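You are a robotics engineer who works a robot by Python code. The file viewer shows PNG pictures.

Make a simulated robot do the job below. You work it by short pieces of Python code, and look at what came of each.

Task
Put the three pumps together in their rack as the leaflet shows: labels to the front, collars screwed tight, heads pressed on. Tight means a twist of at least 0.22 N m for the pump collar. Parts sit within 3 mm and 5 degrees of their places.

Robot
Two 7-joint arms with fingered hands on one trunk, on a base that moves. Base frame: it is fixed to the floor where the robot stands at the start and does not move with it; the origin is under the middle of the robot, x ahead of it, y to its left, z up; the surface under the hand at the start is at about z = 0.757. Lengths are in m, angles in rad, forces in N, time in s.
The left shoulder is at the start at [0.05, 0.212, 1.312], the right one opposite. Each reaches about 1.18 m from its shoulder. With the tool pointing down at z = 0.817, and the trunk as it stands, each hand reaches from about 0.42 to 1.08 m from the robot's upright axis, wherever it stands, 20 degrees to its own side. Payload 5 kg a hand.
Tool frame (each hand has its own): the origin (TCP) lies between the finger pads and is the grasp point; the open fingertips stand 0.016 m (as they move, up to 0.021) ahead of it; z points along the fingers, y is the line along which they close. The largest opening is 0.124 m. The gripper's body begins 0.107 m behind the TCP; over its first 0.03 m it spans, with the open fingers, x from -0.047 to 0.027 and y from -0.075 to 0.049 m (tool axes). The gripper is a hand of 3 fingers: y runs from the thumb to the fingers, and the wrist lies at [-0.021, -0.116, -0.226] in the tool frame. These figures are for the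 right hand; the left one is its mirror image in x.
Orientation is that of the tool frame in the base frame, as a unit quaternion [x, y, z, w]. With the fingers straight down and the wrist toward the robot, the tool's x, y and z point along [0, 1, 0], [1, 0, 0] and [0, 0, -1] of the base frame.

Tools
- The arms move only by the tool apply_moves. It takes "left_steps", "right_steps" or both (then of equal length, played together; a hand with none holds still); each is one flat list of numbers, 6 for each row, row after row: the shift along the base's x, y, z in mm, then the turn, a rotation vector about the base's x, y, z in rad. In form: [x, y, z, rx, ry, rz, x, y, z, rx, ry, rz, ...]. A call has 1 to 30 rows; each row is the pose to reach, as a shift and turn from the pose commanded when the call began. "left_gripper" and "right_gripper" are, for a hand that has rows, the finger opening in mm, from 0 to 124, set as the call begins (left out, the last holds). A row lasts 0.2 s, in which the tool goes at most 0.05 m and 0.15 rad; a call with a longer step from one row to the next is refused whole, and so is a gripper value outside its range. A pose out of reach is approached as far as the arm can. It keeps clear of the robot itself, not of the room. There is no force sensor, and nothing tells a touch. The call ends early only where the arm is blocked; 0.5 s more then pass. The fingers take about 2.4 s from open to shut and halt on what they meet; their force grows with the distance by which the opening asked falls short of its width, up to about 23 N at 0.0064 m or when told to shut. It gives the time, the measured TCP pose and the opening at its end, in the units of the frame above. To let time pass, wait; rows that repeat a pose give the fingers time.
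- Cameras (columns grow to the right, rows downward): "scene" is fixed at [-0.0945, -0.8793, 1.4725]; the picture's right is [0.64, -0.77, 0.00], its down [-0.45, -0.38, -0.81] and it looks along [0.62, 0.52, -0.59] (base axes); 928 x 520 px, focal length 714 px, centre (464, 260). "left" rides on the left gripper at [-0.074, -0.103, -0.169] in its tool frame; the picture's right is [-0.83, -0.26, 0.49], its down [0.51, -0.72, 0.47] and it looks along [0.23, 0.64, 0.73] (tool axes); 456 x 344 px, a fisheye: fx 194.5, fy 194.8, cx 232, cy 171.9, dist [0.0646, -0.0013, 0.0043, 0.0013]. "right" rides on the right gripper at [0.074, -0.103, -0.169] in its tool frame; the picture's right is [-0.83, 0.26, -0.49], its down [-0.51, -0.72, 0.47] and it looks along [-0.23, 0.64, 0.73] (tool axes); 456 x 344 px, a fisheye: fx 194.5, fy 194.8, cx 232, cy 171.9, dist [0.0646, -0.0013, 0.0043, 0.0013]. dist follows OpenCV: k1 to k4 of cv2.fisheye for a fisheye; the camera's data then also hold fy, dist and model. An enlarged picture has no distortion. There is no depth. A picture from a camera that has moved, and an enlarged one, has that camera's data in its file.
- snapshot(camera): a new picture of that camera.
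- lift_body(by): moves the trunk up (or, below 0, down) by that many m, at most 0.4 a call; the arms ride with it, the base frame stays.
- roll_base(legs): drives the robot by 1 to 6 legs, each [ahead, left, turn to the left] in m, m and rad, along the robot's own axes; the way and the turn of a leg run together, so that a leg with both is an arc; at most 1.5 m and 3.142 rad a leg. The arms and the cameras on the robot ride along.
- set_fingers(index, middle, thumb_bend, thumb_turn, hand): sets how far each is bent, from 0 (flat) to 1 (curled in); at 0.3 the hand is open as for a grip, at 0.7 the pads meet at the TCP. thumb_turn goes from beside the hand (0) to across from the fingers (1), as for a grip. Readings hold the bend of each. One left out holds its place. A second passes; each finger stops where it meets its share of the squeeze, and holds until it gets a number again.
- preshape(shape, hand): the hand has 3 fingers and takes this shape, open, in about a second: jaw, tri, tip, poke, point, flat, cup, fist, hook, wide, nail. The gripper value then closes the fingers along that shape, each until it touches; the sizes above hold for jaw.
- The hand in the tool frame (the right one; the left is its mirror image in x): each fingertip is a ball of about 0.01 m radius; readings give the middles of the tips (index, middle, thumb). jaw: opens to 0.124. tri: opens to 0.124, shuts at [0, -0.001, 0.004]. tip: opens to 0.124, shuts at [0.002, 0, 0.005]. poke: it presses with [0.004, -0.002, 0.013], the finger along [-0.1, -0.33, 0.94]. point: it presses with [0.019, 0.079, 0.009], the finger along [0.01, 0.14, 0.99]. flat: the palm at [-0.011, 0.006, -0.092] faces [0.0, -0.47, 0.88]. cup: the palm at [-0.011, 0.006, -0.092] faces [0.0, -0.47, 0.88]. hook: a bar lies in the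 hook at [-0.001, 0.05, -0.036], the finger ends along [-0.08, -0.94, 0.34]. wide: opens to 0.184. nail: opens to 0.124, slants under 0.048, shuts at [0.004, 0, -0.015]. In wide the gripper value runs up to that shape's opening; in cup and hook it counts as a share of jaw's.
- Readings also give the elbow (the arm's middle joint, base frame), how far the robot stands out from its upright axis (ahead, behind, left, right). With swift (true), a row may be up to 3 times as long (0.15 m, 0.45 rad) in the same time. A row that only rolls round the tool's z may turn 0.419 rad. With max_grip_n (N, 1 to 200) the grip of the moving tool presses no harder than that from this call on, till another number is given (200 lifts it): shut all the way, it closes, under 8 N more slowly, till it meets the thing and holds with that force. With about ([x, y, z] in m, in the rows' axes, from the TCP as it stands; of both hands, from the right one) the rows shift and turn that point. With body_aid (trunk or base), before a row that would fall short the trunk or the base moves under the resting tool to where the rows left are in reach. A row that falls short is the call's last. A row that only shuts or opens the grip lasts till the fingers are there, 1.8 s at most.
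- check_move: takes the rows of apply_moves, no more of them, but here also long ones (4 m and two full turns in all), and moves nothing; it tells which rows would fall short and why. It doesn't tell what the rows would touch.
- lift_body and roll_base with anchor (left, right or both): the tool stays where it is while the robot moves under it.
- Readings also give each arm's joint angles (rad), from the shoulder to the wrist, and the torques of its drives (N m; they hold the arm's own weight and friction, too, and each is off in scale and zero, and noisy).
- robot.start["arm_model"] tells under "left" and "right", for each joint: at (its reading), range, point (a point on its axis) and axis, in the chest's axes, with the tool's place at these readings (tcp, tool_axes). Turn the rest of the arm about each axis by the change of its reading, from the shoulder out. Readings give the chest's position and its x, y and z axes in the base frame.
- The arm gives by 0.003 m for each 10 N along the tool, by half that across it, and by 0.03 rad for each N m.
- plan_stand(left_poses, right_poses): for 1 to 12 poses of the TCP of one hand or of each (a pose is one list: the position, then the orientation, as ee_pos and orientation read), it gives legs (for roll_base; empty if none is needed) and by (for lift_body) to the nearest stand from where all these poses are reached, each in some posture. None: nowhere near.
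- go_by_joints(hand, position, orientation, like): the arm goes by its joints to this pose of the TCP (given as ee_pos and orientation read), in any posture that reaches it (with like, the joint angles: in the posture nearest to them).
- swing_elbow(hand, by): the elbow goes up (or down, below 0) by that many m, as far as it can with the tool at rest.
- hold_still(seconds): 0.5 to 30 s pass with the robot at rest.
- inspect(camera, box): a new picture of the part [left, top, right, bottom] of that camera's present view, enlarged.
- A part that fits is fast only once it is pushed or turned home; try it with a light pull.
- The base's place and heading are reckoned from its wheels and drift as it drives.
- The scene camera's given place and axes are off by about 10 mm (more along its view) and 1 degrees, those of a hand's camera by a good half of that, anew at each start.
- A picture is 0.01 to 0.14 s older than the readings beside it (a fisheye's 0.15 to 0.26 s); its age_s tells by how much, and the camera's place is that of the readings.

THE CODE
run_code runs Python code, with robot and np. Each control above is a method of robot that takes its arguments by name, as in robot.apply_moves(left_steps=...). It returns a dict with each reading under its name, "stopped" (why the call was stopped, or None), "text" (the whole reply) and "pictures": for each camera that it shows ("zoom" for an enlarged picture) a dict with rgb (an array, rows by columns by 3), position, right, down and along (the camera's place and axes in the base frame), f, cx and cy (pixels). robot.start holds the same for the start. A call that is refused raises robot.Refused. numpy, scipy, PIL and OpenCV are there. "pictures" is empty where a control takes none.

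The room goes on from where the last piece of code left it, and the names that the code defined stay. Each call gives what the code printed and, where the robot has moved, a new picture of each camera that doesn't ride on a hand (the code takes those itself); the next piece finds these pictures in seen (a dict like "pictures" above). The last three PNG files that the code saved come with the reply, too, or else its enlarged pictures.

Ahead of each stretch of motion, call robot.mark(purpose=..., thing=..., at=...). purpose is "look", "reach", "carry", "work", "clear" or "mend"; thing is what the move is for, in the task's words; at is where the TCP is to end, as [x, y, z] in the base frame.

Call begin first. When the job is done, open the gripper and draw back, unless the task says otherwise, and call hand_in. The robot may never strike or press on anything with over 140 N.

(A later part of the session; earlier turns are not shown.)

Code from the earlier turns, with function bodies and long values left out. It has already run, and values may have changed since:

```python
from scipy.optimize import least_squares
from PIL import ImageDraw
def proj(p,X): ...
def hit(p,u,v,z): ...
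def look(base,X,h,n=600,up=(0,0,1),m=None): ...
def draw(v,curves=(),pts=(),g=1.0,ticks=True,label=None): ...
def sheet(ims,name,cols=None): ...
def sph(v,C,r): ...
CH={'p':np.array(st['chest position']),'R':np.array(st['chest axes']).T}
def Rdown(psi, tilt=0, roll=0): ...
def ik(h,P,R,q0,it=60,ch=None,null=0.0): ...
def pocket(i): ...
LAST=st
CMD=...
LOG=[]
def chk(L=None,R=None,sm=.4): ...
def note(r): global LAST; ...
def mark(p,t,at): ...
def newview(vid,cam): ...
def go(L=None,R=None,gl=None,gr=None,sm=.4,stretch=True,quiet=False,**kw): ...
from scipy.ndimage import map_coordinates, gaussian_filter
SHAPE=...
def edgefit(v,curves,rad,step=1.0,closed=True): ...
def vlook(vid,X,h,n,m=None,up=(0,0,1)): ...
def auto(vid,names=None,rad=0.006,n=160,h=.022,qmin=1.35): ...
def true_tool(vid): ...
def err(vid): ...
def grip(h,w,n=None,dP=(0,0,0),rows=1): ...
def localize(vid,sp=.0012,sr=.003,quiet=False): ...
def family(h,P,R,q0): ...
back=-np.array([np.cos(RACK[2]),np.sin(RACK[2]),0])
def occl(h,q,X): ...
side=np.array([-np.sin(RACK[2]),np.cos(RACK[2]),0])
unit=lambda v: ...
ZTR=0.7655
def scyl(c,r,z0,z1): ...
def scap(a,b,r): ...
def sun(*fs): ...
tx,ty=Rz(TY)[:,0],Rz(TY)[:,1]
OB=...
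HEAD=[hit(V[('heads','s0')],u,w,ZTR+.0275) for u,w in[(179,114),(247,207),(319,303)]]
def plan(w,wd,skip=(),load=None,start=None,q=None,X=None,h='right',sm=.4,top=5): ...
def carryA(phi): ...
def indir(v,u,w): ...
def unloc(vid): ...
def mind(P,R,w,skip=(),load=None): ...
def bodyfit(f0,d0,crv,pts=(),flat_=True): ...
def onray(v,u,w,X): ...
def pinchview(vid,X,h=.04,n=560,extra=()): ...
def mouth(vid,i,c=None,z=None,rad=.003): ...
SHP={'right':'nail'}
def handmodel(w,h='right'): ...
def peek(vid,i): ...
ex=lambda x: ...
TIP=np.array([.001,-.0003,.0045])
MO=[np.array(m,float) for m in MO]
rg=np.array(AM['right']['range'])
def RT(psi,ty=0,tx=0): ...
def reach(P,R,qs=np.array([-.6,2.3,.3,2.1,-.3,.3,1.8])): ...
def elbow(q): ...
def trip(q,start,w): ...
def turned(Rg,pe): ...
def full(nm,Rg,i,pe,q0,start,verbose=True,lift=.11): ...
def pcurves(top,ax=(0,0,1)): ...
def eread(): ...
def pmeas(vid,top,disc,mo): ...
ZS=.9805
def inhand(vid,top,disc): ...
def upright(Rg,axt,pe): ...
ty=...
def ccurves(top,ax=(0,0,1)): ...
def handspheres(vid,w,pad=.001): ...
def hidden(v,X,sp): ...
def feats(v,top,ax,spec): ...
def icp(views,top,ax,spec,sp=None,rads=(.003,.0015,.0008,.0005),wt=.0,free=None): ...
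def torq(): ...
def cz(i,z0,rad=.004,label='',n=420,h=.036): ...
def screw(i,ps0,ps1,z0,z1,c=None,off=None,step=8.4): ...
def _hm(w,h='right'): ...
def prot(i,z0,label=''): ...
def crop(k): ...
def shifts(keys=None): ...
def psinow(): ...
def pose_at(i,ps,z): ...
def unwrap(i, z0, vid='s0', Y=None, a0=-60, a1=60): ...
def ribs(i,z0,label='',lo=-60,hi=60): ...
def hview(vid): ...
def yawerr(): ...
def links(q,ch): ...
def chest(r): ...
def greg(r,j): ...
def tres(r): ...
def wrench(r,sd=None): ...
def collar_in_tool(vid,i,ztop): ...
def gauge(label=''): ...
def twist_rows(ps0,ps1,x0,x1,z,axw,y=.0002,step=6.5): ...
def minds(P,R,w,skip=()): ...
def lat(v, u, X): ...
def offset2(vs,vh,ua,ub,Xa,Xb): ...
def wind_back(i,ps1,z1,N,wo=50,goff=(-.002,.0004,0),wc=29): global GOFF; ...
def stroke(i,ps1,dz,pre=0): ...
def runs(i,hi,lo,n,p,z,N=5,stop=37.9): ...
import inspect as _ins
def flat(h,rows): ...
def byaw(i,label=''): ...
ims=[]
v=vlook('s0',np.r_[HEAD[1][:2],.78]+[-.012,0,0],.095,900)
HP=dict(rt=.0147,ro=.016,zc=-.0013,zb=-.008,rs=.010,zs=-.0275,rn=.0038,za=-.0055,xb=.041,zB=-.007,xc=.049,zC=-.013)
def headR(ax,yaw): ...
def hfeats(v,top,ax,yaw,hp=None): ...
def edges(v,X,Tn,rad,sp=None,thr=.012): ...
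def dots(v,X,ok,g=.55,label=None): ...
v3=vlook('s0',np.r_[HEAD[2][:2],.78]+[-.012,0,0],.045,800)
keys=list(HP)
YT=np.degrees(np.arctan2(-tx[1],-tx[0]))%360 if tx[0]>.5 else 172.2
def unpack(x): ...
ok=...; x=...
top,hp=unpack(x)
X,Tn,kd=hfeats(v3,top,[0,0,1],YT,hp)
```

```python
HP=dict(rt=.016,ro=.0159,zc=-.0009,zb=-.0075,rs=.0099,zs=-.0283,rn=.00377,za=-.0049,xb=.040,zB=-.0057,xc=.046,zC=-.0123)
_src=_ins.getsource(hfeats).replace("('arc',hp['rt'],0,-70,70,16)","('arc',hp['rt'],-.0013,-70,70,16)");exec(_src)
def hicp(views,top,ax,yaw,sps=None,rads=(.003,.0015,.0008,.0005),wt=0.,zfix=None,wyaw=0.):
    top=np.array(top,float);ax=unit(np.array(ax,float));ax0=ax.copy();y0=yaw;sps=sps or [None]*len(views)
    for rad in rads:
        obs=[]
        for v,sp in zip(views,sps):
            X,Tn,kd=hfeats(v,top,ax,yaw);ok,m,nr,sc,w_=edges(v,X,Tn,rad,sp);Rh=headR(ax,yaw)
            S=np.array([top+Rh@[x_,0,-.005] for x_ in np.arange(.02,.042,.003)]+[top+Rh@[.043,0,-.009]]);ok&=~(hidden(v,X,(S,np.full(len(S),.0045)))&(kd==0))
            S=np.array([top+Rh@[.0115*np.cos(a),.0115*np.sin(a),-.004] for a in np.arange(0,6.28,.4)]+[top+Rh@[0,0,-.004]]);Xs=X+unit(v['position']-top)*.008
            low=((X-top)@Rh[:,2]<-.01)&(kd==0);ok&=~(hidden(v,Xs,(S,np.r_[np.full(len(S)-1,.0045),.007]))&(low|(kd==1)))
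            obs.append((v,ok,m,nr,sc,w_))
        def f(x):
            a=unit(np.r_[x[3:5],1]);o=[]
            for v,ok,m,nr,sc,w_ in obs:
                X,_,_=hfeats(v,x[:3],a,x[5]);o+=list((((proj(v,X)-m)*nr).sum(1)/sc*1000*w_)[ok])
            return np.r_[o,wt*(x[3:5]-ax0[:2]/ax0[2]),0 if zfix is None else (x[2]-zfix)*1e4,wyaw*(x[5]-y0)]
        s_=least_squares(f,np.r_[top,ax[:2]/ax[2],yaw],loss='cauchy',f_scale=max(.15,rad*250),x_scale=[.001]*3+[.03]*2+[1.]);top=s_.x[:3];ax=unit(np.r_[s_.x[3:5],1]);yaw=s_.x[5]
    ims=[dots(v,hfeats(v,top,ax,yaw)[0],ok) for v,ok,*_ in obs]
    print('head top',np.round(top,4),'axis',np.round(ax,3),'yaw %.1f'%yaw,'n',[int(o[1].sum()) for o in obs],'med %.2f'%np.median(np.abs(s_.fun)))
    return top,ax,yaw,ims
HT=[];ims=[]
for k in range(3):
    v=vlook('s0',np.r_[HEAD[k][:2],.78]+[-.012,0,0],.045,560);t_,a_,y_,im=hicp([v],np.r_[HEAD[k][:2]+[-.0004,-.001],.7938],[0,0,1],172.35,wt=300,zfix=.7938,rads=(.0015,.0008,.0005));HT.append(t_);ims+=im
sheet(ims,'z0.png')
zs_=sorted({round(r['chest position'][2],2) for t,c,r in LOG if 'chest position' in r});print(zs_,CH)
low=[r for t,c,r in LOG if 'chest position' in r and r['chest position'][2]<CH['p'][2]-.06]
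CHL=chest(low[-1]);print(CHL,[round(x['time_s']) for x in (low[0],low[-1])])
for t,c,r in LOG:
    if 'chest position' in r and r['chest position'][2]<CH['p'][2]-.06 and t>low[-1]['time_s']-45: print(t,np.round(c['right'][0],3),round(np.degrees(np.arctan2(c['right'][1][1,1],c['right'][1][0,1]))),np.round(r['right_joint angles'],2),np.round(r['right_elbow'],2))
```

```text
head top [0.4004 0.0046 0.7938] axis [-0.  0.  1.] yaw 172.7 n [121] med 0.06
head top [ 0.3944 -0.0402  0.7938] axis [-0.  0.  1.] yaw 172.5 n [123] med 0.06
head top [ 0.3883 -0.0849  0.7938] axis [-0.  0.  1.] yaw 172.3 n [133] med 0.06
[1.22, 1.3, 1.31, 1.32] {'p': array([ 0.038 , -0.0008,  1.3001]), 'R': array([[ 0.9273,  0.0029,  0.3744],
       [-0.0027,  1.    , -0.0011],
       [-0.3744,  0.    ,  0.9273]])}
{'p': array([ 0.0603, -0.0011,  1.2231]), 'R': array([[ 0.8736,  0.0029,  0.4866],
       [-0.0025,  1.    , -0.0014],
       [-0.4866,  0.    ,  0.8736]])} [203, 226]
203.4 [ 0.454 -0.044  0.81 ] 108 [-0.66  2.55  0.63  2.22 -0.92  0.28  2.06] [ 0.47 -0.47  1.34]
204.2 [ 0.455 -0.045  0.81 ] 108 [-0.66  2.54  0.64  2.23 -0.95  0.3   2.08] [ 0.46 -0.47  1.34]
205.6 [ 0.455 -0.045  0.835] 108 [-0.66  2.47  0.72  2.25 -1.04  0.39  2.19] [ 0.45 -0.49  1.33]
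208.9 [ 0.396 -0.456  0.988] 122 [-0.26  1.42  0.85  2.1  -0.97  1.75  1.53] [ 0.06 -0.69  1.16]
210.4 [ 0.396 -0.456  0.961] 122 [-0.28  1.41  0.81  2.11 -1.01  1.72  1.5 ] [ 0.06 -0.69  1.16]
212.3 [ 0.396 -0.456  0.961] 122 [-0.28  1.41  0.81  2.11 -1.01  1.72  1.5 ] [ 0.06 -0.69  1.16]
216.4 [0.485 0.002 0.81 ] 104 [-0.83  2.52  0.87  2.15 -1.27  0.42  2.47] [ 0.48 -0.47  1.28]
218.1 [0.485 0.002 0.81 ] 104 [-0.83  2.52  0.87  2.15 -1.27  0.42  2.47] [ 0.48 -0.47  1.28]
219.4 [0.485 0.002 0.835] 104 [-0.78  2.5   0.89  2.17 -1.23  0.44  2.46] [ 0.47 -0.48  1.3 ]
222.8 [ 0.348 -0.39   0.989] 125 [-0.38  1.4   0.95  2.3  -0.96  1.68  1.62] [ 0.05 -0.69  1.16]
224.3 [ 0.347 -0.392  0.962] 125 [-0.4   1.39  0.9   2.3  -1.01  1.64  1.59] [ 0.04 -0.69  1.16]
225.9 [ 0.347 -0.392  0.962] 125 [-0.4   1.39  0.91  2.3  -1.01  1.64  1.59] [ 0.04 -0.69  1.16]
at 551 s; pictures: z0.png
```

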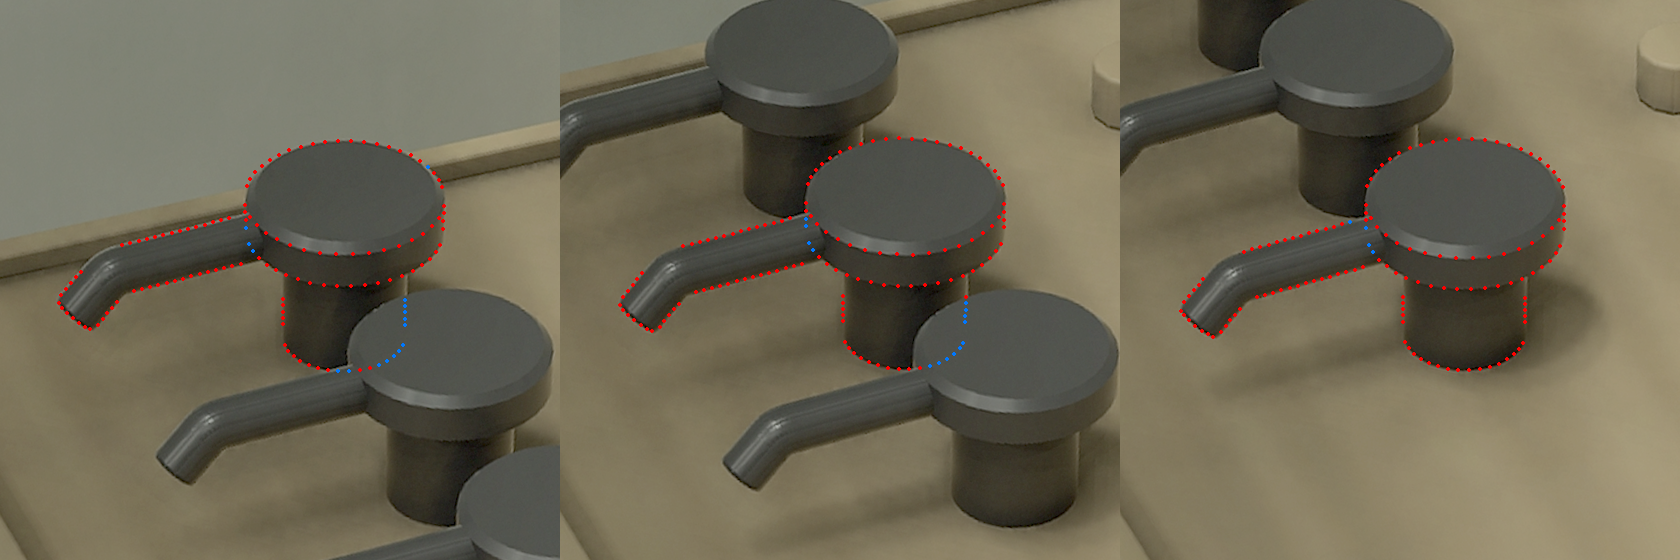

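```python
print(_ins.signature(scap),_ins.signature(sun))
def headob(top,yaw):
    Rh=headR([0,0,1],yaw);top=np.array(top)
    return sun(scyl(top,.016,top[2]-.0075,top[2]),scyl(top,.010,top[2]-.0283,top[2]),scap(top+Rh@[.016,0,-.0049],top+Rh@[.040,0,-.0057],.0038),scap(top+Rh@[.040,0,-.0057],top+Rh@[.045,0,-.0113],.0038))
def nozob(top,yaw):
    Rh=headR([0,0,1],yaw);top=np.array(top);return scap(top+Rh@[.016,0,-.0049],top+Rh@[.040,0,-.0057],.0038)
for k in range(3): OB['head%d'%(k+1)]=headob(HT[k],172.4)
def hpick(k,ps,ty_=0,tx_=0):
    R=RT(ps,ty_,tx_);return HT[k]-[0,0,.0044]-R@TIP,R
SHP['right']='tip';OB0=dict(OB)
q0=np.array([-.9,2.5,.7,2.05,-.95,.6,1.6])
for k in (2,1,0):
    OB['noz']=nozob(HT[k],172.4)
    for ps in (35,45,118,127,135,215,225):
        s=''
        for ch in (CH,CHL):
            q,e,er=ik('right',*hpick(k,ps),q0,it=80,ch=ch,null=.03);mar=np.minimum(q-rg[:,0],rg[:,1]-q)
            s+=' | e %.3f %.3f q %s'%(e,er,np.round(q,2))
        print(k+1,ps,minds(*hpick(k,ps),.042,['head%d'%(j+1) for j in range(k,3)]+['tray','table'])[:2],s)
OB.pop('noz');SHP['right']='jaw';print(rg.T)
```

```text
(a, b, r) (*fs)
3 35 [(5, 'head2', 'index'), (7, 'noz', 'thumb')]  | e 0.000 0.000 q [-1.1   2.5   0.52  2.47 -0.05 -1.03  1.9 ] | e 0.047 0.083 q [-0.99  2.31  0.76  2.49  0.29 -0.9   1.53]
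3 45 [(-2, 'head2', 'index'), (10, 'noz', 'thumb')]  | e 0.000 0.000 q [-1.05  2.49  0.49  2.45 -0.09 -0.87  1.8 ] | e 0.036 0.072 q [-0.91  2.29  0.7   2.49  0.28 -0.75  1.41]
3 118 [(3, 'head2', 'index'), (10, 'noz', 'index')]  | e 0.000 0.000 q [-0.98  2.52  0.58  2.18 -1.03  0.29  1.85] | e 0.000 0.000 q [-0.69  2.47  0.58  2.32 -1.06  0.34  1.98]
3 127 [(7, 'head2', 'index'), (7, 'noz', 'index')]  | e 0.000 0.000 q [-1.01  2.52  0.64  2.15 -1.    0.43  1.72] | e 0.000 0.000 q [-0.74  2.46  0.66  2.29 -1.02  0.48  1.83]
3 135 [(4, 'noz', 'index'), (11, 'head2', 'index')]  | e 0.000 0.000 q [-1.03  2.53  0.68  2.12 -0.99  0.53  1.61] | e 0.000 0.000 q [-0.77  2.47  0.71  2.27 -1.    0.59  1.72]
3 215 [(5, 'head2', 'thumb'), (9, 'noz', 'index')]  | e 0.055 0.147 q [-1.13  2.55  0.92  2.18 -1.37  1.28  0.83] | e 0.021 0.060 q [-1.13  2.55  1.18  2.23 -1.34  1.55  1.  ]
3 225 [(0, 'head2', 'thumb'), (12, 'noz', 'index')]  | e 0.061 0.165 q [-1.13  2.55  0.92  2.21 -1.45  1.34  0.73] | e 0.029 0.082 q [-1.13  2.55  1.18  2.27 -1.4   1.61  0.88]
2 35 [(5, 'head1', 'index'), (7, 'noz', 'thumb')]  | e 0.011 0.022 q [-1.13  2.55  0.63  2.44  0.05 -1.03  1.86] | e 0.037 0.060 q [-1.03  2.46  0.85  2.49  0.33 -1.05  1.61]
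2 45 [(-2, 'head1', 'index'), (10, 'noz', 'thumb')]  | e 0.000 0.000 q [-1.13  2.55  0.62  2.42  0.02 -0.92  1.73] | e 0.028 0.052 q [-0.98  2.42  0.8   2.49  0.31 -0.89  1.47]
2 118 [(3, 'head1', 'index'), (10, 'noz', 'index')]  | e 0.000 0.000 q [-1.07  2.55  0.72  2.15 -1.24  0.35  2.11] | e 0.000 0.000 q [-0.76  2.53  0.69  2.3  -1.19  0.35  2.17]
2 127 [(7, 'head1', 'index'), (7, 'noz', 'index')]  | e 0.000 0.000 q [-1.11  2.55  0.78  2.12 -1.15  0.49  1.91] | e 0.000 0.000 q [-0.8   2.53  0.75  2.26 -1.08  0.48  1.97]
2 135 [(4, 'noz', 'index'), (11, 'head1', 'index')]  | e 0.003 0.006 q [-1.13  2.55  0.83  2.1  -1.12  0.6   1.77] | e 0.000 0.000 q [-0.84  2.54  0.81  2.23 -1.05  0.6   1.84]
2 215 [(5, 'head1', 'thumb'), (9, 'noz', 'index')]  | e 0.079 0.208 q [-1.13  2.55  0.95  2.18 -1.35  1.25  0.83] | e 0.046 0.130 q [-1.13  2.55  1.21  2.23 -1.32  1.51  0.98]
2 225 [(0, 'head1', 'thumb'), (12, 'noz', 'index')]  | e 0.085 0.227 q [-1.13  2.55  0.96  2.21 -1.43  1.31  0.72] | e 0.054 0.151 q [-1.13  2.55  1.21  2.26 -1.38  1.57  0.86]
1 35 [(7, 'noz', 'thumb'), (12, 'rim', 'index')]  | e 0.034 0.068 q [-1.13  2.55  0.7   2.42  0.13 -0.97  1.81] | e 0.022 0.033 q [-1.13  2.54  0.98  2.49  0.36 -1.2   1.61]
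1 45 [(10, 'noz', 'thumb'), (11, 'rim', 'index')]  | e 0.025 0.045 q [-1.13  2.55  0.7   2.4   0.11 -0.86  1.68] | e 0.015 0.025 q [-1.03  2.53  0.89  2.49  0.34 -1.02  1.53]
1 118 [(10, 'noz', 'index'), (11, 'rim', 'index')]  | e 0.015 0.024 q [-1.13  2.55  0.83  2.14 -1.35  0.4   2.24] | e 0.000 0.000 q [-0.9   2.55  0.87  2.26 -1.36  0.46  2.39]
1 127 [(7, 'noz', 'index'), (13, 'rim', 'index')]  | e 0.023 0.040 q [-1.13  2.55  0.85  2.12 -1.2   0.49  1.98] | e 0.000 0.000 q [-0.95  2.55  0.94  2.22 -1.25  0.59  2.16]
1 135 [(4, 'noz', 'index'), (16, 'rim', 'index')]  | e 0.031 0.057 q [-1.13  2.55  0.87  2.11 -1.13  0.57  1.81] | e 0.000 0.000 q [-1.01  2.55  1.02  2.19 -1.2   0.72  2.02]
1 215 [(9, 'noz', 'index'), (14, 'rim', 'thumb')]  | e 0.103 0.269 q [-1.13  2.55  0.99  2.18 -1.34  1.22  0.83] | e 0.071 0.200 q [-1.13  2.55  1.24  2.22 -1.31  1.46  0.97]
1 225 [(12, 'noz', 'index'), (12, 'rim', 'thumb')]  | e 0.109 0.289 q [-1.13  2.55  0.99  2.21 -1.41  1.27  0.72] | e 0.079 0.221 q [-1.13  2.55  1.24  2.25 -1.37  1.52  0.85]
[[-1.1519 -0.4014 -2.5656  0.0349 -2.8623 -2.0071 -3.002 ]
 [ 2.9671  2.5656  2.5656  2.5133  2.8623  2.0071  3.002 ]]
at 551 s; pictures: none, as the robot has not moved
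```

```python
def slack(P,R,ch=None):
    best=None
    for d in (0,.005,.01,.015,.02,.03):
        q,e,er=ik('right',P+[0,d,0],R,q0,it=80,ch=ch,null=.03)
        if e>.0008: break
        if d==0: qq=q
        best=d
    return (best,np.round(qq,2)) if best is not None else (-round(e,3),None)
for k in (1,0):
  for ps in (90,105,120,130):
    for ty_,tx_ in((0,0),(.15,0),(-.15,0),(.3,0),(-.3,0),(0,.08),(0,-.08)):
        s=slack(*hpick(k,ps,ty_,tx_))
        if s[1] is not None or (ty_,tx_)==(0,0): print(k+1,ps,ty_,tx_,s)
```

```text
2 90 0 0 (0.01, array([-1.02,  2.54,  0.6 ,  2.27,  0.4 , -0.24,  0.8 ]))
2 90 0.15 0 (0.005, array([-1.13,  2.44,  0.77,  2.19, -1.74,  0.3 ,  2.98]))
2 90 -0.15 0 (0.03, array([-1.05,  2.53,  0.59,  2.33,  0.08, -0.41,  0.99]))
2 90 0.3 0 (0.03, array([-1.05,  2.55,  0.65,  2.1 , -0.93,  0.25,  2.33]))
2 90 -0.3 0 (0.02, array([-1.08,  2.53,  0.57,  2.39, -0.12, -0.6 ,  1.05]))
2 90 0 -0.08 (0.03, array([-1.  ,  2.54,  0.53,  2.26, -0.19, -0.18,  1.36]))
2 105 0 0 (0.03, array([-1.08,  2.5 ,  0.7 ,  2.2 , -1.7 ,  0.26,  2.7 ]))
2 105 0.15 0 (0.02, array([-1.07,  2.55,  0.71,  2.12, -1.15,  0.33,  2.28]))
2 105 -0.15 0 (0.01, array([-1.02,  2.54,  0.59,  2.28,  0.45, -0.21,  0.46]))
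2 105 0.3 0 (0, array([-1.13,  2.55,  0.78,  2.03, -0.94,  0.5 ,  2.16]))
2 105 -0.3 0 (0.03, array([-1.03,  2.53,  0.55,  2.34, -0.07, -0.35,  0.83]))
2 105 0 0.08 (0.02, array([-1.12,  2.49,  0.79,  2.22, -1.85,  0.41,  2.85]))
2 105 0 -0.08 (0.03, array([-1.01,  2.55,  0.59,  2.19, -1.15,  0.1 ,  2.16]))
2 120 0 0 (0.015, array([-1.08,  2.55,  0.73,  2.14, -1.21,  0.38,  2.05]))
2 120 -0.15 0 (0.03, array([-1.04,  2.53,  0.66,  2.21, -1.56,  0.23,  2.28]))
2 120 -0.3 0 (0.03, array([-1.13,  2.41,  0.73,  2.27, -2.1 ,  0.25,  2.62]))
2 120 0 0.08 (0.01, array([-1.1 ,  2.55,  0.79,  2.17, -1.47,  0.46,  2.32]))
2 120 0 -0.08 (0.02, array([-1.07,  2.54,  0.7 ,  2.12, -0.9 ,  0.36,  1.73]))
2 130 0 0 (0, array([-1.12,  2.55,  0.81,  2.11, -1.14,  0.54,  1.86]))
2 130 -0.15 0 (0.02, array([-1.06,  2.54,  0.69,  2.17, -1.21,  0.33,  1.82]))
2 130 -0.3 0 (0.03, array([-1.02,  2.54,  0.6 ,  2.23, -1.43,  0.15,  1.92]))
2 130 0 -0.08 (0.005, array([-1.11,  2.55,  0.77,  2.07, -0.9 ,  0.52,  1.62]))
1 90 0 0 (np.float64(-0.018), None)
1 90 0 -0.08 (0.005, array([-1.11,  2.54,  0.7 ,  2.23,  0.39, -0.24,  0.8 ]))
1 105 0 0 (np.float64(-0.006), None)
1 105 0 -0.08 (0, array([-1.13,  2.55,  0.77,  2.16, -1.58,  0.22,  2.6 ]))
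1 120 0 0 (np.float64(-0.017), None)
1 120 -0.3 0 (0, array([-1.13,  2.54,  0.75,  2.24, -2.29,  0.25,  2.91]))
1 130 0 0 (np.float64(-0.026), None)
1 130 -0.3 0 (0, array([-1.13,  2.55,  0.77,  2.2 , -1.66,  0.26,  2.17]))
at 551 s; pictures: none, as the robot has not moved
```

```python
P0_,R0_=CMD['right']
w=[(P0_+[0,0,.085],R0_,.15),(np.array([.358,-.33,1.015]),Rdown(100))]
q=plan(w,.052,skip=())
PG,RG=hpick(2,127)
SHP['right']='tip'
w2=[(np.array([.378,-.17,.93]),Rdown(120)),(PG+[0,0,.07],RG),(PG+[0,0,.026],RG,.12)]
q2=plan(w2,.07,start=w[-1][:2],q=q,X=[HT[2]]);q2=plan(w2,.044,start=w[-1][:2],q=q)
SHP['right']='jaw'
r=chk(R=w+w2+[(PG,RG)]);assert 'every row' in r['text']
go(R=w)
mark('reach','pump head for the hand soap',PG)
r=robot.preshape(shape='tip',hand='right');note(r);SHP['right']='tip'
go(R=w2,gr=42)
newview('r140','right');ims=auto('r140');localize('r140');e,er=err('r140')
v=vlook('r140',HT[2]+[-.012,0,-.008],.05,700);vs=vlook('s0',HT[2]+[-.012,0,-.0],.05,700)
sheet([dots(x,*(lambda X:(X,np.ones(len(X),bool)))(hfeats(x,HT[2],[0,0,1],172.4)[0])) for x in(v,vs)],'z0.png');sheet(ims,'z1.png')
print(LAST['right_fingertips'])
```

```text
7 rows; q [ 0.33  2.03 -0.36  2.37 -0.69  0.79  1.55] elbow [ 0.1  -0.65  1.49] margins [1.49 0.5  1.91 0.15 2.15 1.22 1.45] err 0.000 step 0.12 
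  clear: top0 4 (thumb r0), bottle0 6 (thumb r0), stem0 17 (thumb r4), top1 17 (thumb r0), bottle1 23 (thumb r0)
11 rows; q [-0.93  2.55  0.59  2.18 -0.89  0.41  1.65] elbow [ 0.46 -0.47  1.37] margins [0.23 0.02 1.97 0.13 1.97 1.23 1.34] err 0.000 step 0.27 view 0.078
  clear: head2 16 (index r10), head3 26 (thumb r10), stem0 28 (thumb r0), tray 39 (index r10), head1 46 (index r10)
11 rows; q [-0.93  2.55  0.59  2.18 -0.89  0.41  1.65] elbow [ 0.46 -0.47  1.37] margins [0.23 0.02 1.97 0.13 1.97 1.23 1.34] err 0.000 step 0.27 
  clear: head3 17 (index r10), head2 18 (index r10), stem0 35 (thumb r0), tray 39 (index r10), table 48 (index r10)
16 rows: every row is in reach
right fingertips at the last pose, as now bent (base frame): [[0.361, -0.06, 0.79], [0.381, -0.046, 0.791], [0.41, -0.114, 0.791]]
7 rows
right t 553.2 cmd [ 0.358 -0.33   1.015] psi 100.0 err mm [ 0.1 -1.8 -0.2] mrad [-4. -2. -2.] w 0.0523 q [ 0.35  2.04 -0.37  2.37 -0.68  0.78  1.54] elbow [ 0.1  -0.64  1.49]
11 rows
right t 557.0 cmd [ 0.389  -0.0841  0.8199] psi 127.0 err mm [0.1 1.4 2.8] mrad [2. 1. 2.] w 0.0412 q [-0.96  2.5   0.65  2.19 -0.99  0.45  1.74] elbow [ 0.45 -0.48  1.36]
r140 VEX [ 0.2 -1.1  1.4  1.2  1.3  1.2] {'ring1': 0.1, 'ring2': 0.1, 'ring3': 0.1, 'peg2': 0.1, 'pegB3': 0.1}
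r140 camera says true-cmd mm [-0.9  1.7  2.2] mrad [ 2.8 -1.3  0.5]
[[0.0009, 0.0299, 0.0045], [-0.0129, -0.0034, -0.0566], [-0.0002, -0.0313, 0.0045]]
at 557 s; pictures: scene, z0.png, z1.png
```

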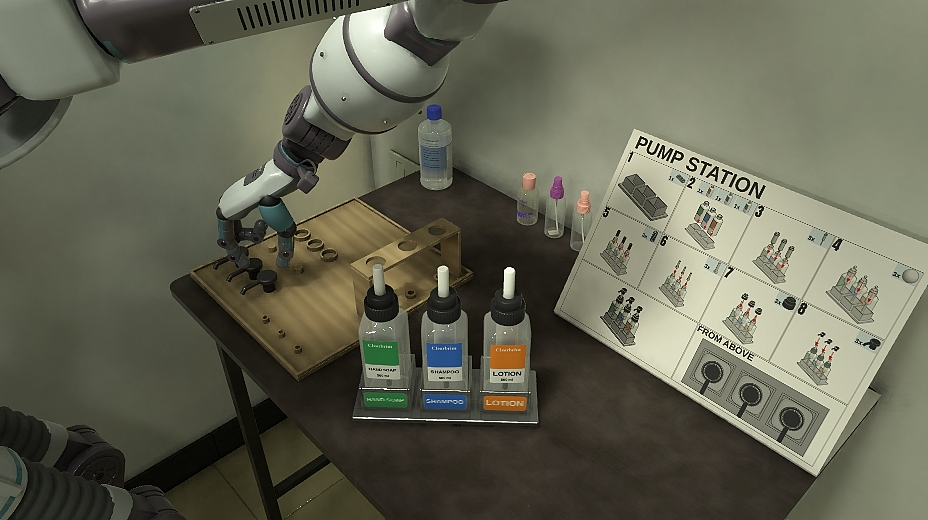

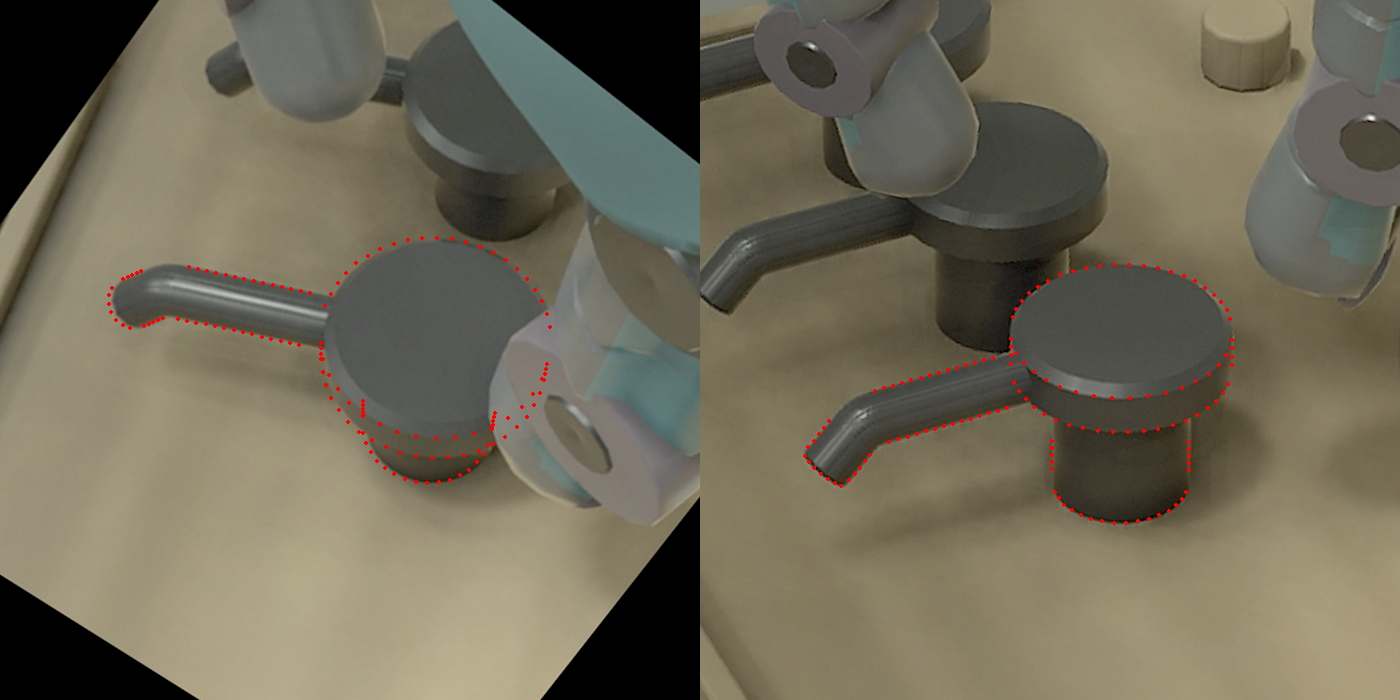

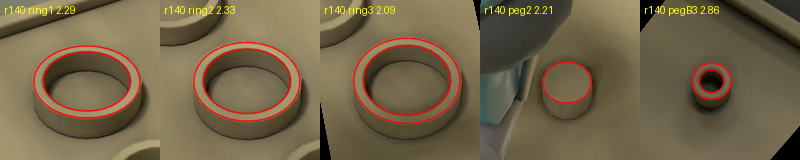

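```python
PG2=PG-np.array([-.0007,.0014,.0018])
go(R=[(PG2,RG,.07)])
newview('r141','right');ims=auto('r141');localize('r141');e,er=err('r141');Pt,Rt=true_tool('r141')
v=vlook('r141',HT[2]+[-.006,0,-.008],.05,700);vs=vlook('s0',HT[2]+[-.006,0,-.0],.05,700)
t_,a_,y_,im=hicp([v,vs],HT[2],[0,0,1],172.4,[handspheres('r141',.042)]*2,rads=(.0015,.0008,.0005),wt=100)
print('rim centre in tool',np.round((t_-[0,0,.0044]-Pt)@Rt*1000,1),'want',TIP*1000)
tp=np.array(LAST['right_fingertips']);print(tp)
sheet([draw(x,[sph(x,Pt+Rt@tp[j],.01) for j in(0,2)],g=.55) for x in(v,vs)],'z0.png')
```

```text
4 rows
right t 558.1 cmd [ 0.3897 -0.0855  0.7921] psi 127.0 err mm [0.5 0.9 2.2] mrad [2. 1. 2.] w 0.0412 q [-1.01  2.52  0.64  2.15 -1.    0.43  1.71] elbow [ 0.46 -0.48  1.33]
r141 VEX [ 2.  -1.4 -0.5  0.6  1.5 -0.2] {'ring1': 0.1, 'ring2': 0.1, 'ring3': 0.1, 'peg2': 0.4, 'pegB3': 0.1}
r141 camera says true-cmd mm [0.6 1.6 4.5] mrad [ 5.5 -3.6  0.3]
head top [ 0.3887 -0.0845  0.7935] axis [-0.001  0.001  1.   ] yaw 172.1 n [119, 131] med 0.07
rim centre in tool [1.7 0.4 7.5] want [ 1.  -0.3  4.5]
[[ 0.0009  0.0299  0.0045]
 [-0.0129 -0.0034 -0.0566]
 [-0.0002 -0.0313  0.0045]]
at 558 s; pictures: scene, z0.png
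```

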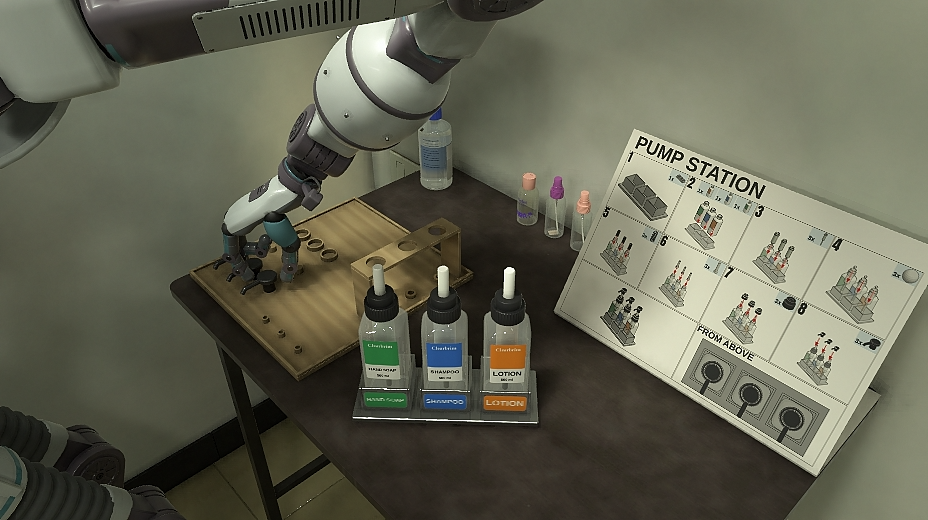

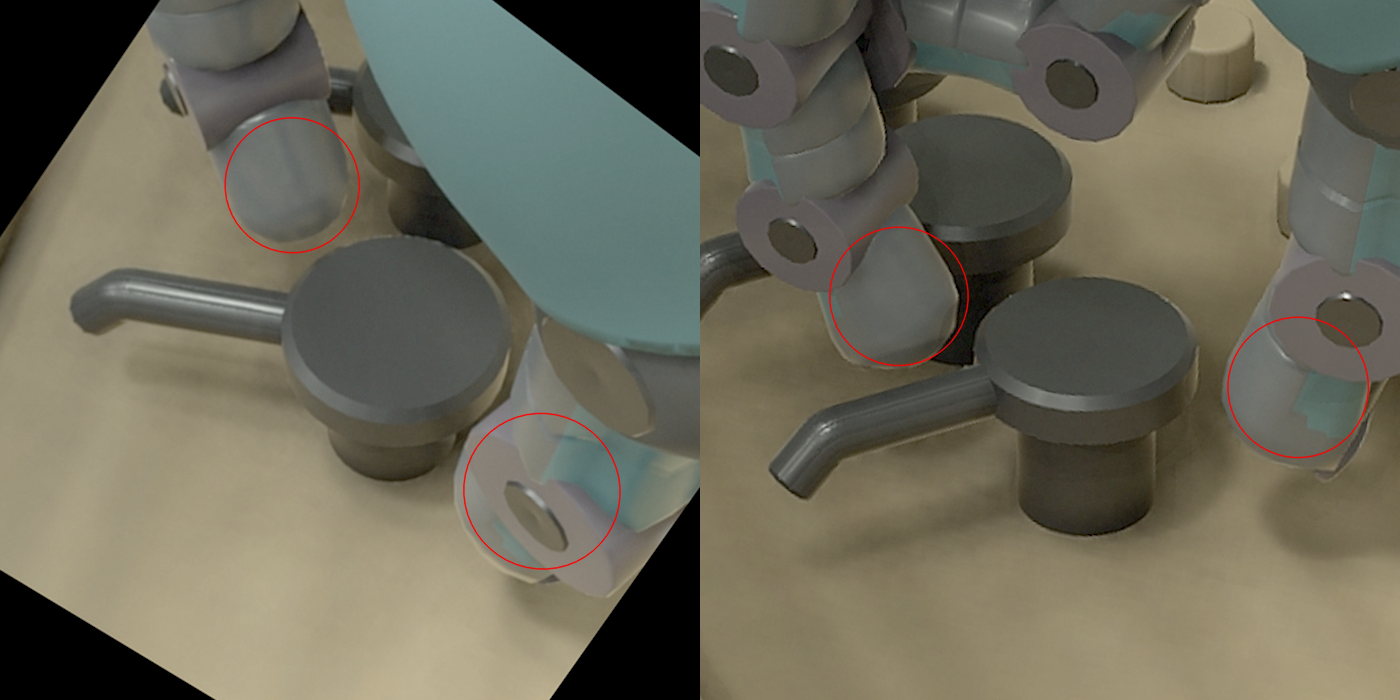

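```python
PG3=PG2+RG@np.array([.0005,0,.0015])
go(R={'rows':[(PG3,RG)]},quiet=True)
r=grip('right',22,10,rows=3)
assert .026<r['right_gripper_width']<.036
mark('carry','pump head for the hand soap',[MO[0][0],MO[0][1],.99])
go(R=[(PG3+[0,0,.036],RG,.08)])
def headview(vid,X,ax=(0,0,1),yaw=172.4,w=.031,h=.05,n=700,**kw):
    newview(vid,'right');Rh=headR(ax,yaw);C=np.array(X)+Rh@[.010,0,-.014]
    v=vlook(vid,C,h,n);vs=vlook('s0',C,h,n);sp=handspheres(vid,w)
    t_,a_,y_,im=hicp([v,vs],X,ax,yaw,[sp,sp],**kw);Pt,Rt=true_tool(vid)
    print('   top in tool',np.round((t_-Pt)@Rt*1000,1),'axis in tool',np.round(a_@Rt,3),'yaw-psi %.1f'%(y_-psinow()),'bottom',np.round(t_-.0283*a_,4))
    return t_,a_,y_,im
top,ax,yaw,im=headview('r142',t_+[0,0,.036])
sheet(im,'z0.png')
```

```text
t 560.3 w 0.0299 tips [[0.0017, 0.0224, 0.004], [-0.0125, -0.0048, -0.067], [-0.0002, -0.0239, 0.0029]]
5 rows
right t 561.7 cmd [ 0.3893 -0.0858  0.8266] psi 127.0 err mm [0.4 1.  3.1] mrad [ 3. -3. -0.] w 0.0298 q [-0.94  2.49  0.64  2.2  -0.98  0.46  1.74] elbow [ 0.45 -0.49  1.36]
head top [ 0.3866 -0.0863  0.8306] axis [ 0.007 -0.011  1.   ] yaw 172.3 n [100, 125] med 0.11
   top in tool [ 1.8  1.6 -0.5] axis in tool [-0.004 -0.014 -1.   ] yaw-psi 45.3 bottom [ 0.3864 -0.086   0.8023]
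at 562 s; pictures: scene, z0.png
```

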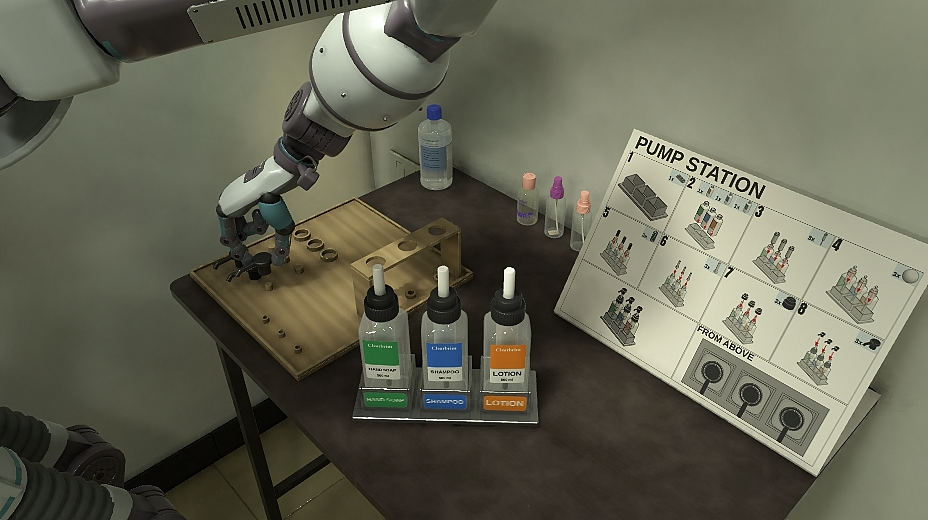

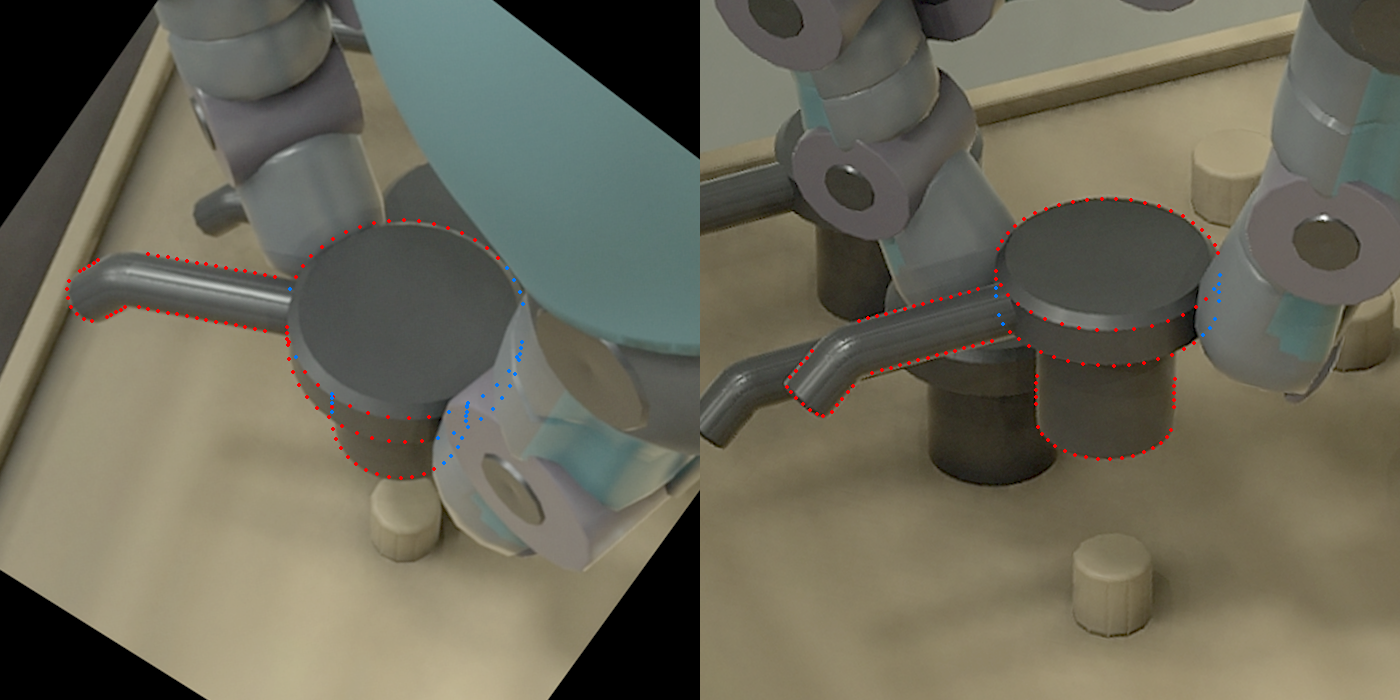

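```python
OB.pop('head3');HTL=np.array([.0016,.0012,-.0005]);DY=45.3
ST={0:np.array([.3485,-.3928,ZS])}
def hplace(i,yaw,ztop):
    R=Rdown(yaw-DY);return np.r_[ST[i][:2],ztop]-R@HTL,R
def hload():
    Rh=Rdown(0).T@headR([0,0,1],DY)
    return np.array([np.r_[HTL+Rh@p_,r_] for p_,r_ in [([.007*np.cos(a),.007*np.sin(a),-.0253],.003) for a in np.arange(0,6.28,.7)]+[([x_,0,-.0055],.004) for x_ in(.02,.03,.04)]+[([.045,0,-.011],.004)]])
PH,RH=hplace(0,216.0,ZS+.009+.0283)
w=[(np.array([.382,-.15,.90]),Rdown(135)),(np.array([.362,-.29,1.022]),Rdown(158)),(PH+[0,.012,.006],RH),(PH,RH,.1)]
q=plan(w,.031,load=hload(),X=[ST[0],ST[0]+[0,0,.04],ST[0]-[0,0,.03]])
r=chk(R=w)
for qq in family('right',PH,RH,q)[::3]:
    print(np.round(qq,2),np.round(elbow(qq),2),'view %.3f'%occl('right',qq,ST[0]+[0,0,.04]))
```

```text
12 rows; q [-0.31  1.77  0.5   2.28 -1.06  1.69  0.95] elbow [ 0.15 -0.68  1.36] margins [0.22 0.09 1.92 0.19 1.8  0.32 1.28] err 0.000 step 0.14 view 0.013 0.002 0.022
  clear: stem0 9 (load r11), head2 31 (load r0), tray 41 (load r0), top0 48 (load r11), table 49 (load r0)
12 rows: every row is in reach
right fingertips at the last pose, as now bent (base frame): [[0.327, -0.39, 1.015], [0.355, -0.379, 1.09], [0.374, -0.395, 1.016]]
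[-0.08  2.54 -0.16  2.28 -0.62  1.05  0.39] [ 0.26 -0.49  1.62] view 0.060
[-0.06  2.4  -0.1   2.28 -0.73  1.14  0.52] [ 0.24 -0.54  1.59] view 0.060
[-0.04  2.26 -0.04  2.28 -0.82  1.25  0.63] [ 0.22 -0.58  1.55] view 0.060
[-0.05  2.12  0.04  2.28 -0.91  1.36  0.73] [ 0.19 -0.62  1.5 ] view 0.060
[-0.07  1.98  0.15  2.28 -0.97  1.48  0.82] [ 0.18 -0.65  1.45] view 0.060
[-0.15  1.87  0.28  2.28 -1.02  1.59  0.89] [ 0.16 -0.67  1.4 ] view 0.041
[-0.36  1.75  0.56  2.28 -1.07  1.71  0.96] [ 0.15 -0.68  1.35] view -0.004
[-0.46  1.73  0.68  2.28 -1.08  1.73  0.97] [ 0.15 -0.68  1.33] view -0.012
[-0.62  1.7   0.85  2.28 -1.09  1.77  0.99] [ 0.15 -0.68  1.32] view -0.019
[-0.78  1.69  1.03  2.28 -1.1   1.79  1.  ] [ 0.14 -0.68  1.31] view -0.022
[-0.95  1.68  1.2   2.28 -1.1   1.81  1.01] [ 0.14 -0.68  1.3 ] view -0.024
[-1.11  1.67  1.37  2.28 -1.11  1.83  1.02] [ 0.14 -0.68  1.29] view -0.024
[-1.13  1.67  1.39  2.28 -1.11  1.83  1.02] [ 0.14 -0.68  1.29] view -0.024
[-1.19  1.67  1.45  2.28 -1.11  1.83  1.03] [ 0.14 -0.68  1.29] view -0.024
[-1.13  1.67  1.39  2.28 -1.11  1.83  1.02] [ 0.14 -0.68  1.29] view -0.024
[-1.19  1.67  1.45  2.28 -1.11  1.83  1.03] [ 0.14 -0.68  1.29] view -0.024
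[-1.13  1.67  1.39  2.28 -1.11  1.83  1.02] [ 0.14 -0.68  1.29] view -0.024
[-1.19  1.67  1.45  2.28 -1.11  1.83  1.03] [ 0.14 -0.68  1.29] view -0.024
[-1.13  1.67  1.39  2.28 -1.11  1.83  1.02] [ 0.14 -0.68  1.29] view -0.024
[-1.19  1.67  1.45  2.28 -1.11  1.83  1.03] [ 0.14 -0.68  1.29] view -0.024
[-1.13  1.67  1.39  2.28 -1.11  1.83  1.02] [ 0.14 -0.68  1.29] view -0.024
[-1.19  1.67  1.45  2.28 -1.11  1.83  1.03] [ 0.14 -0.68  1.29] view -0.024
[-1.13  1.67  1.39  2.28 -1.11  1.83  1.02] [ 0.14 -0.68  1.29] view -0.024
[-1.19  1.67  1.45  2.28 -1.11  1.83  1.03] [ 0.14 -0.68  1.29] view -0.024
[-1.13  1.67  1.39  2.28 -1.11  1.83  1.02] [ 0.14 -0.68  1.29] view -0.024
[-1.19  1.67  1.45  2.28 -1.11  1.83  1.03] [ 0.14 -0.68  1.29] view -0.024
[-1.13  1.67  1.39  2.28 -1.11  1.83  1.02] [ 0.14 -0.68  1.29] view -0.024
[-1.19  1.67  1.45  2.28 -1.11  1.83  1.03] [ 0.14 -0.68  1.29] view -0.024
[-1.13  1.67  1.39  2.28 -1.11  1.83  1.02] [ 0.14 -0.68  1.29] view -0.024
[-1.19  1.67  1.45  2.28 -1.11  1.83  1.03] [ 0.14 -0.68  1.29] view -0.024
[-1.13  1.67  1.39  2.28 -1.11  1.83  1.02] [ 0.14 -0.68  1.29] view -0.024
[-1.19  1.67  1.45  2.28 -1.11  1.83  1.03] [ 0.14 -0.68  1.29] view -0.024
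[-1.13  1.67  1.39  2.28 -1.11  1.83  1.02] [ 0.14 -0.68  1.29] view -0.024
[-1.19  1.67  1.45  2.28 -1.11  1.83  1.03] [ 0.14 -0.68  1.29] view -0.024
[-1.13  1.67  1.39  2.28 -1.11  1.83  1.02] [ 0.14 -0.68  1.29] view -0.024
[-1.19  1.67  1.45  2.28 -1.11  1.83  1.03] [ 0.14 -0.68  1.29] view -0.024
[-1.13  1.67  1.39  2.28 -1.11  1.83  1.02] [ 0.14 -0.68  1.29] view -0.024
at 562 s; pictures: scene
```

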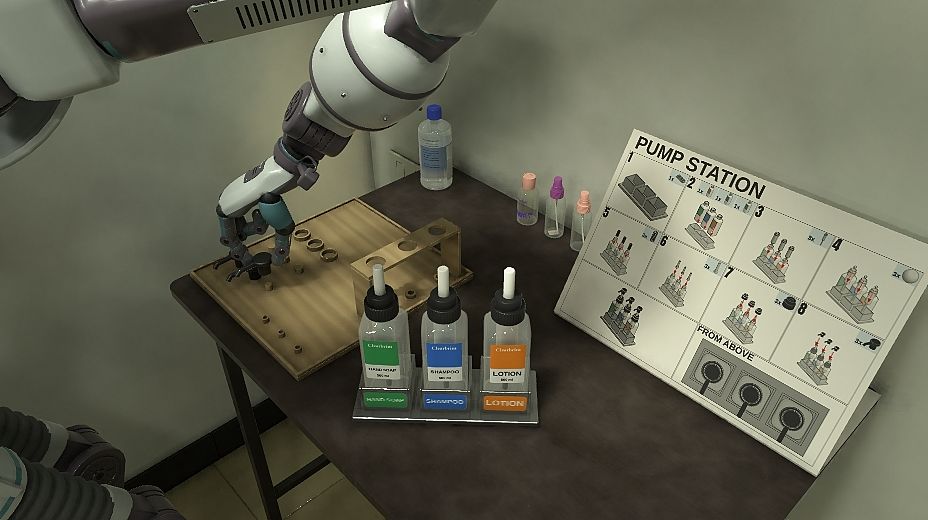

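```python
go(R=w)
def stemfit(vid,i,X,sp,zlo=-.036,zhi=-.004,h=.04,n=560,arc=False):
    C=np.r_[X[:2],ZS-.02];vv=[vlook(vid,C,h,n),vlook('s0',C,h,n)];X=np.array(X,float);up_=np.array([0,0,1.])
    spec_=[('side',.0065,zhi,zlo,14)]+([('arc',.0051,0,0,359,24)] if arc else [])
    for rad in(.0025,.0012,.0006):
        obs=[]
        for v in vv:
            F,Tn=feats(v,X,up_,spec_);obs.append((v,)+edges(v,F,Tn,rad,sp))
        def f(x):
            o=[]
            for v,ok,m,nr,sc,w_ in obs: o+=list((((proj(v,feats(v,np.r_[x,X[2]],up_,spec_)[0])-m)*nr).sum(1)/sc*1000*w_)[ok])
            return np.array(o)
        X[:2]=least_squares(f,X[:2],loss='cauchy',f_scale=max(.15,rad*250),x_scale=.001).x
    print('stem',np.round(X,4),[int(o[1].sum()) for o in obs])
    return X,[dots(v,feats(v,X,up_,spec_)[0],ok) for v,ok,*_ in obs]
def withhead(sp,top,ax):
    S=np.array([top-ax*z_ for z_ in(.008,.014,.019)]+[top+headR(ax,0)@[.0115*np.cos(a),.0115*np.sin(a),-.004] for a in np.arange(0,6.28,.4)]+[top+headR(ax,0)@[.007*np.cos(a),.007*np.sin(a),-.0253] for a in np.arange(0,6.28,.4)])
    return np.r_[sp[0],S],np.r_[sp[1],[.0105]*3,[.005]*16,[.004]*16]
top,ax,yaw,im=headview('r143',PH+RH@HTL+eread(),yaw=216)
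S,im2=stemfit('r143',0,ST[0],withhead(handspheres('r143',.031),top,ax))
sheet(im,'z0.png');sheet(im2,'z1.png')
```

```text
12 rows
right t 564.7 cmd [ 0.3499 -0.3914  1.0173] psi 170.7 err mm [-0.1 -0.8  4.3] mrad [2. 1. 1.] w 0.0295 q [-0.22  1.77  0.44  2.29 -1.04  1.7   0.95] elbow [ 0.15 -0.68  1.36]
head top [ 0.3482 -0.3923  1.0213] axis [-0.006 -0.007  1.   ] yaw 215.4 n [68, 106] med 0.10
   top in tool [ 0.6  1.4 -1.7] axis in tool [ 0.005  0.007 -1.   ] yaw-psi 44.7 bottom [ 0.3484 -0.3921  0.993 ]
stem [ 0.3485 -0.3933  0.9805] [25, 27]
at 565 s; pictures: scene, z0.png, z1.png
```

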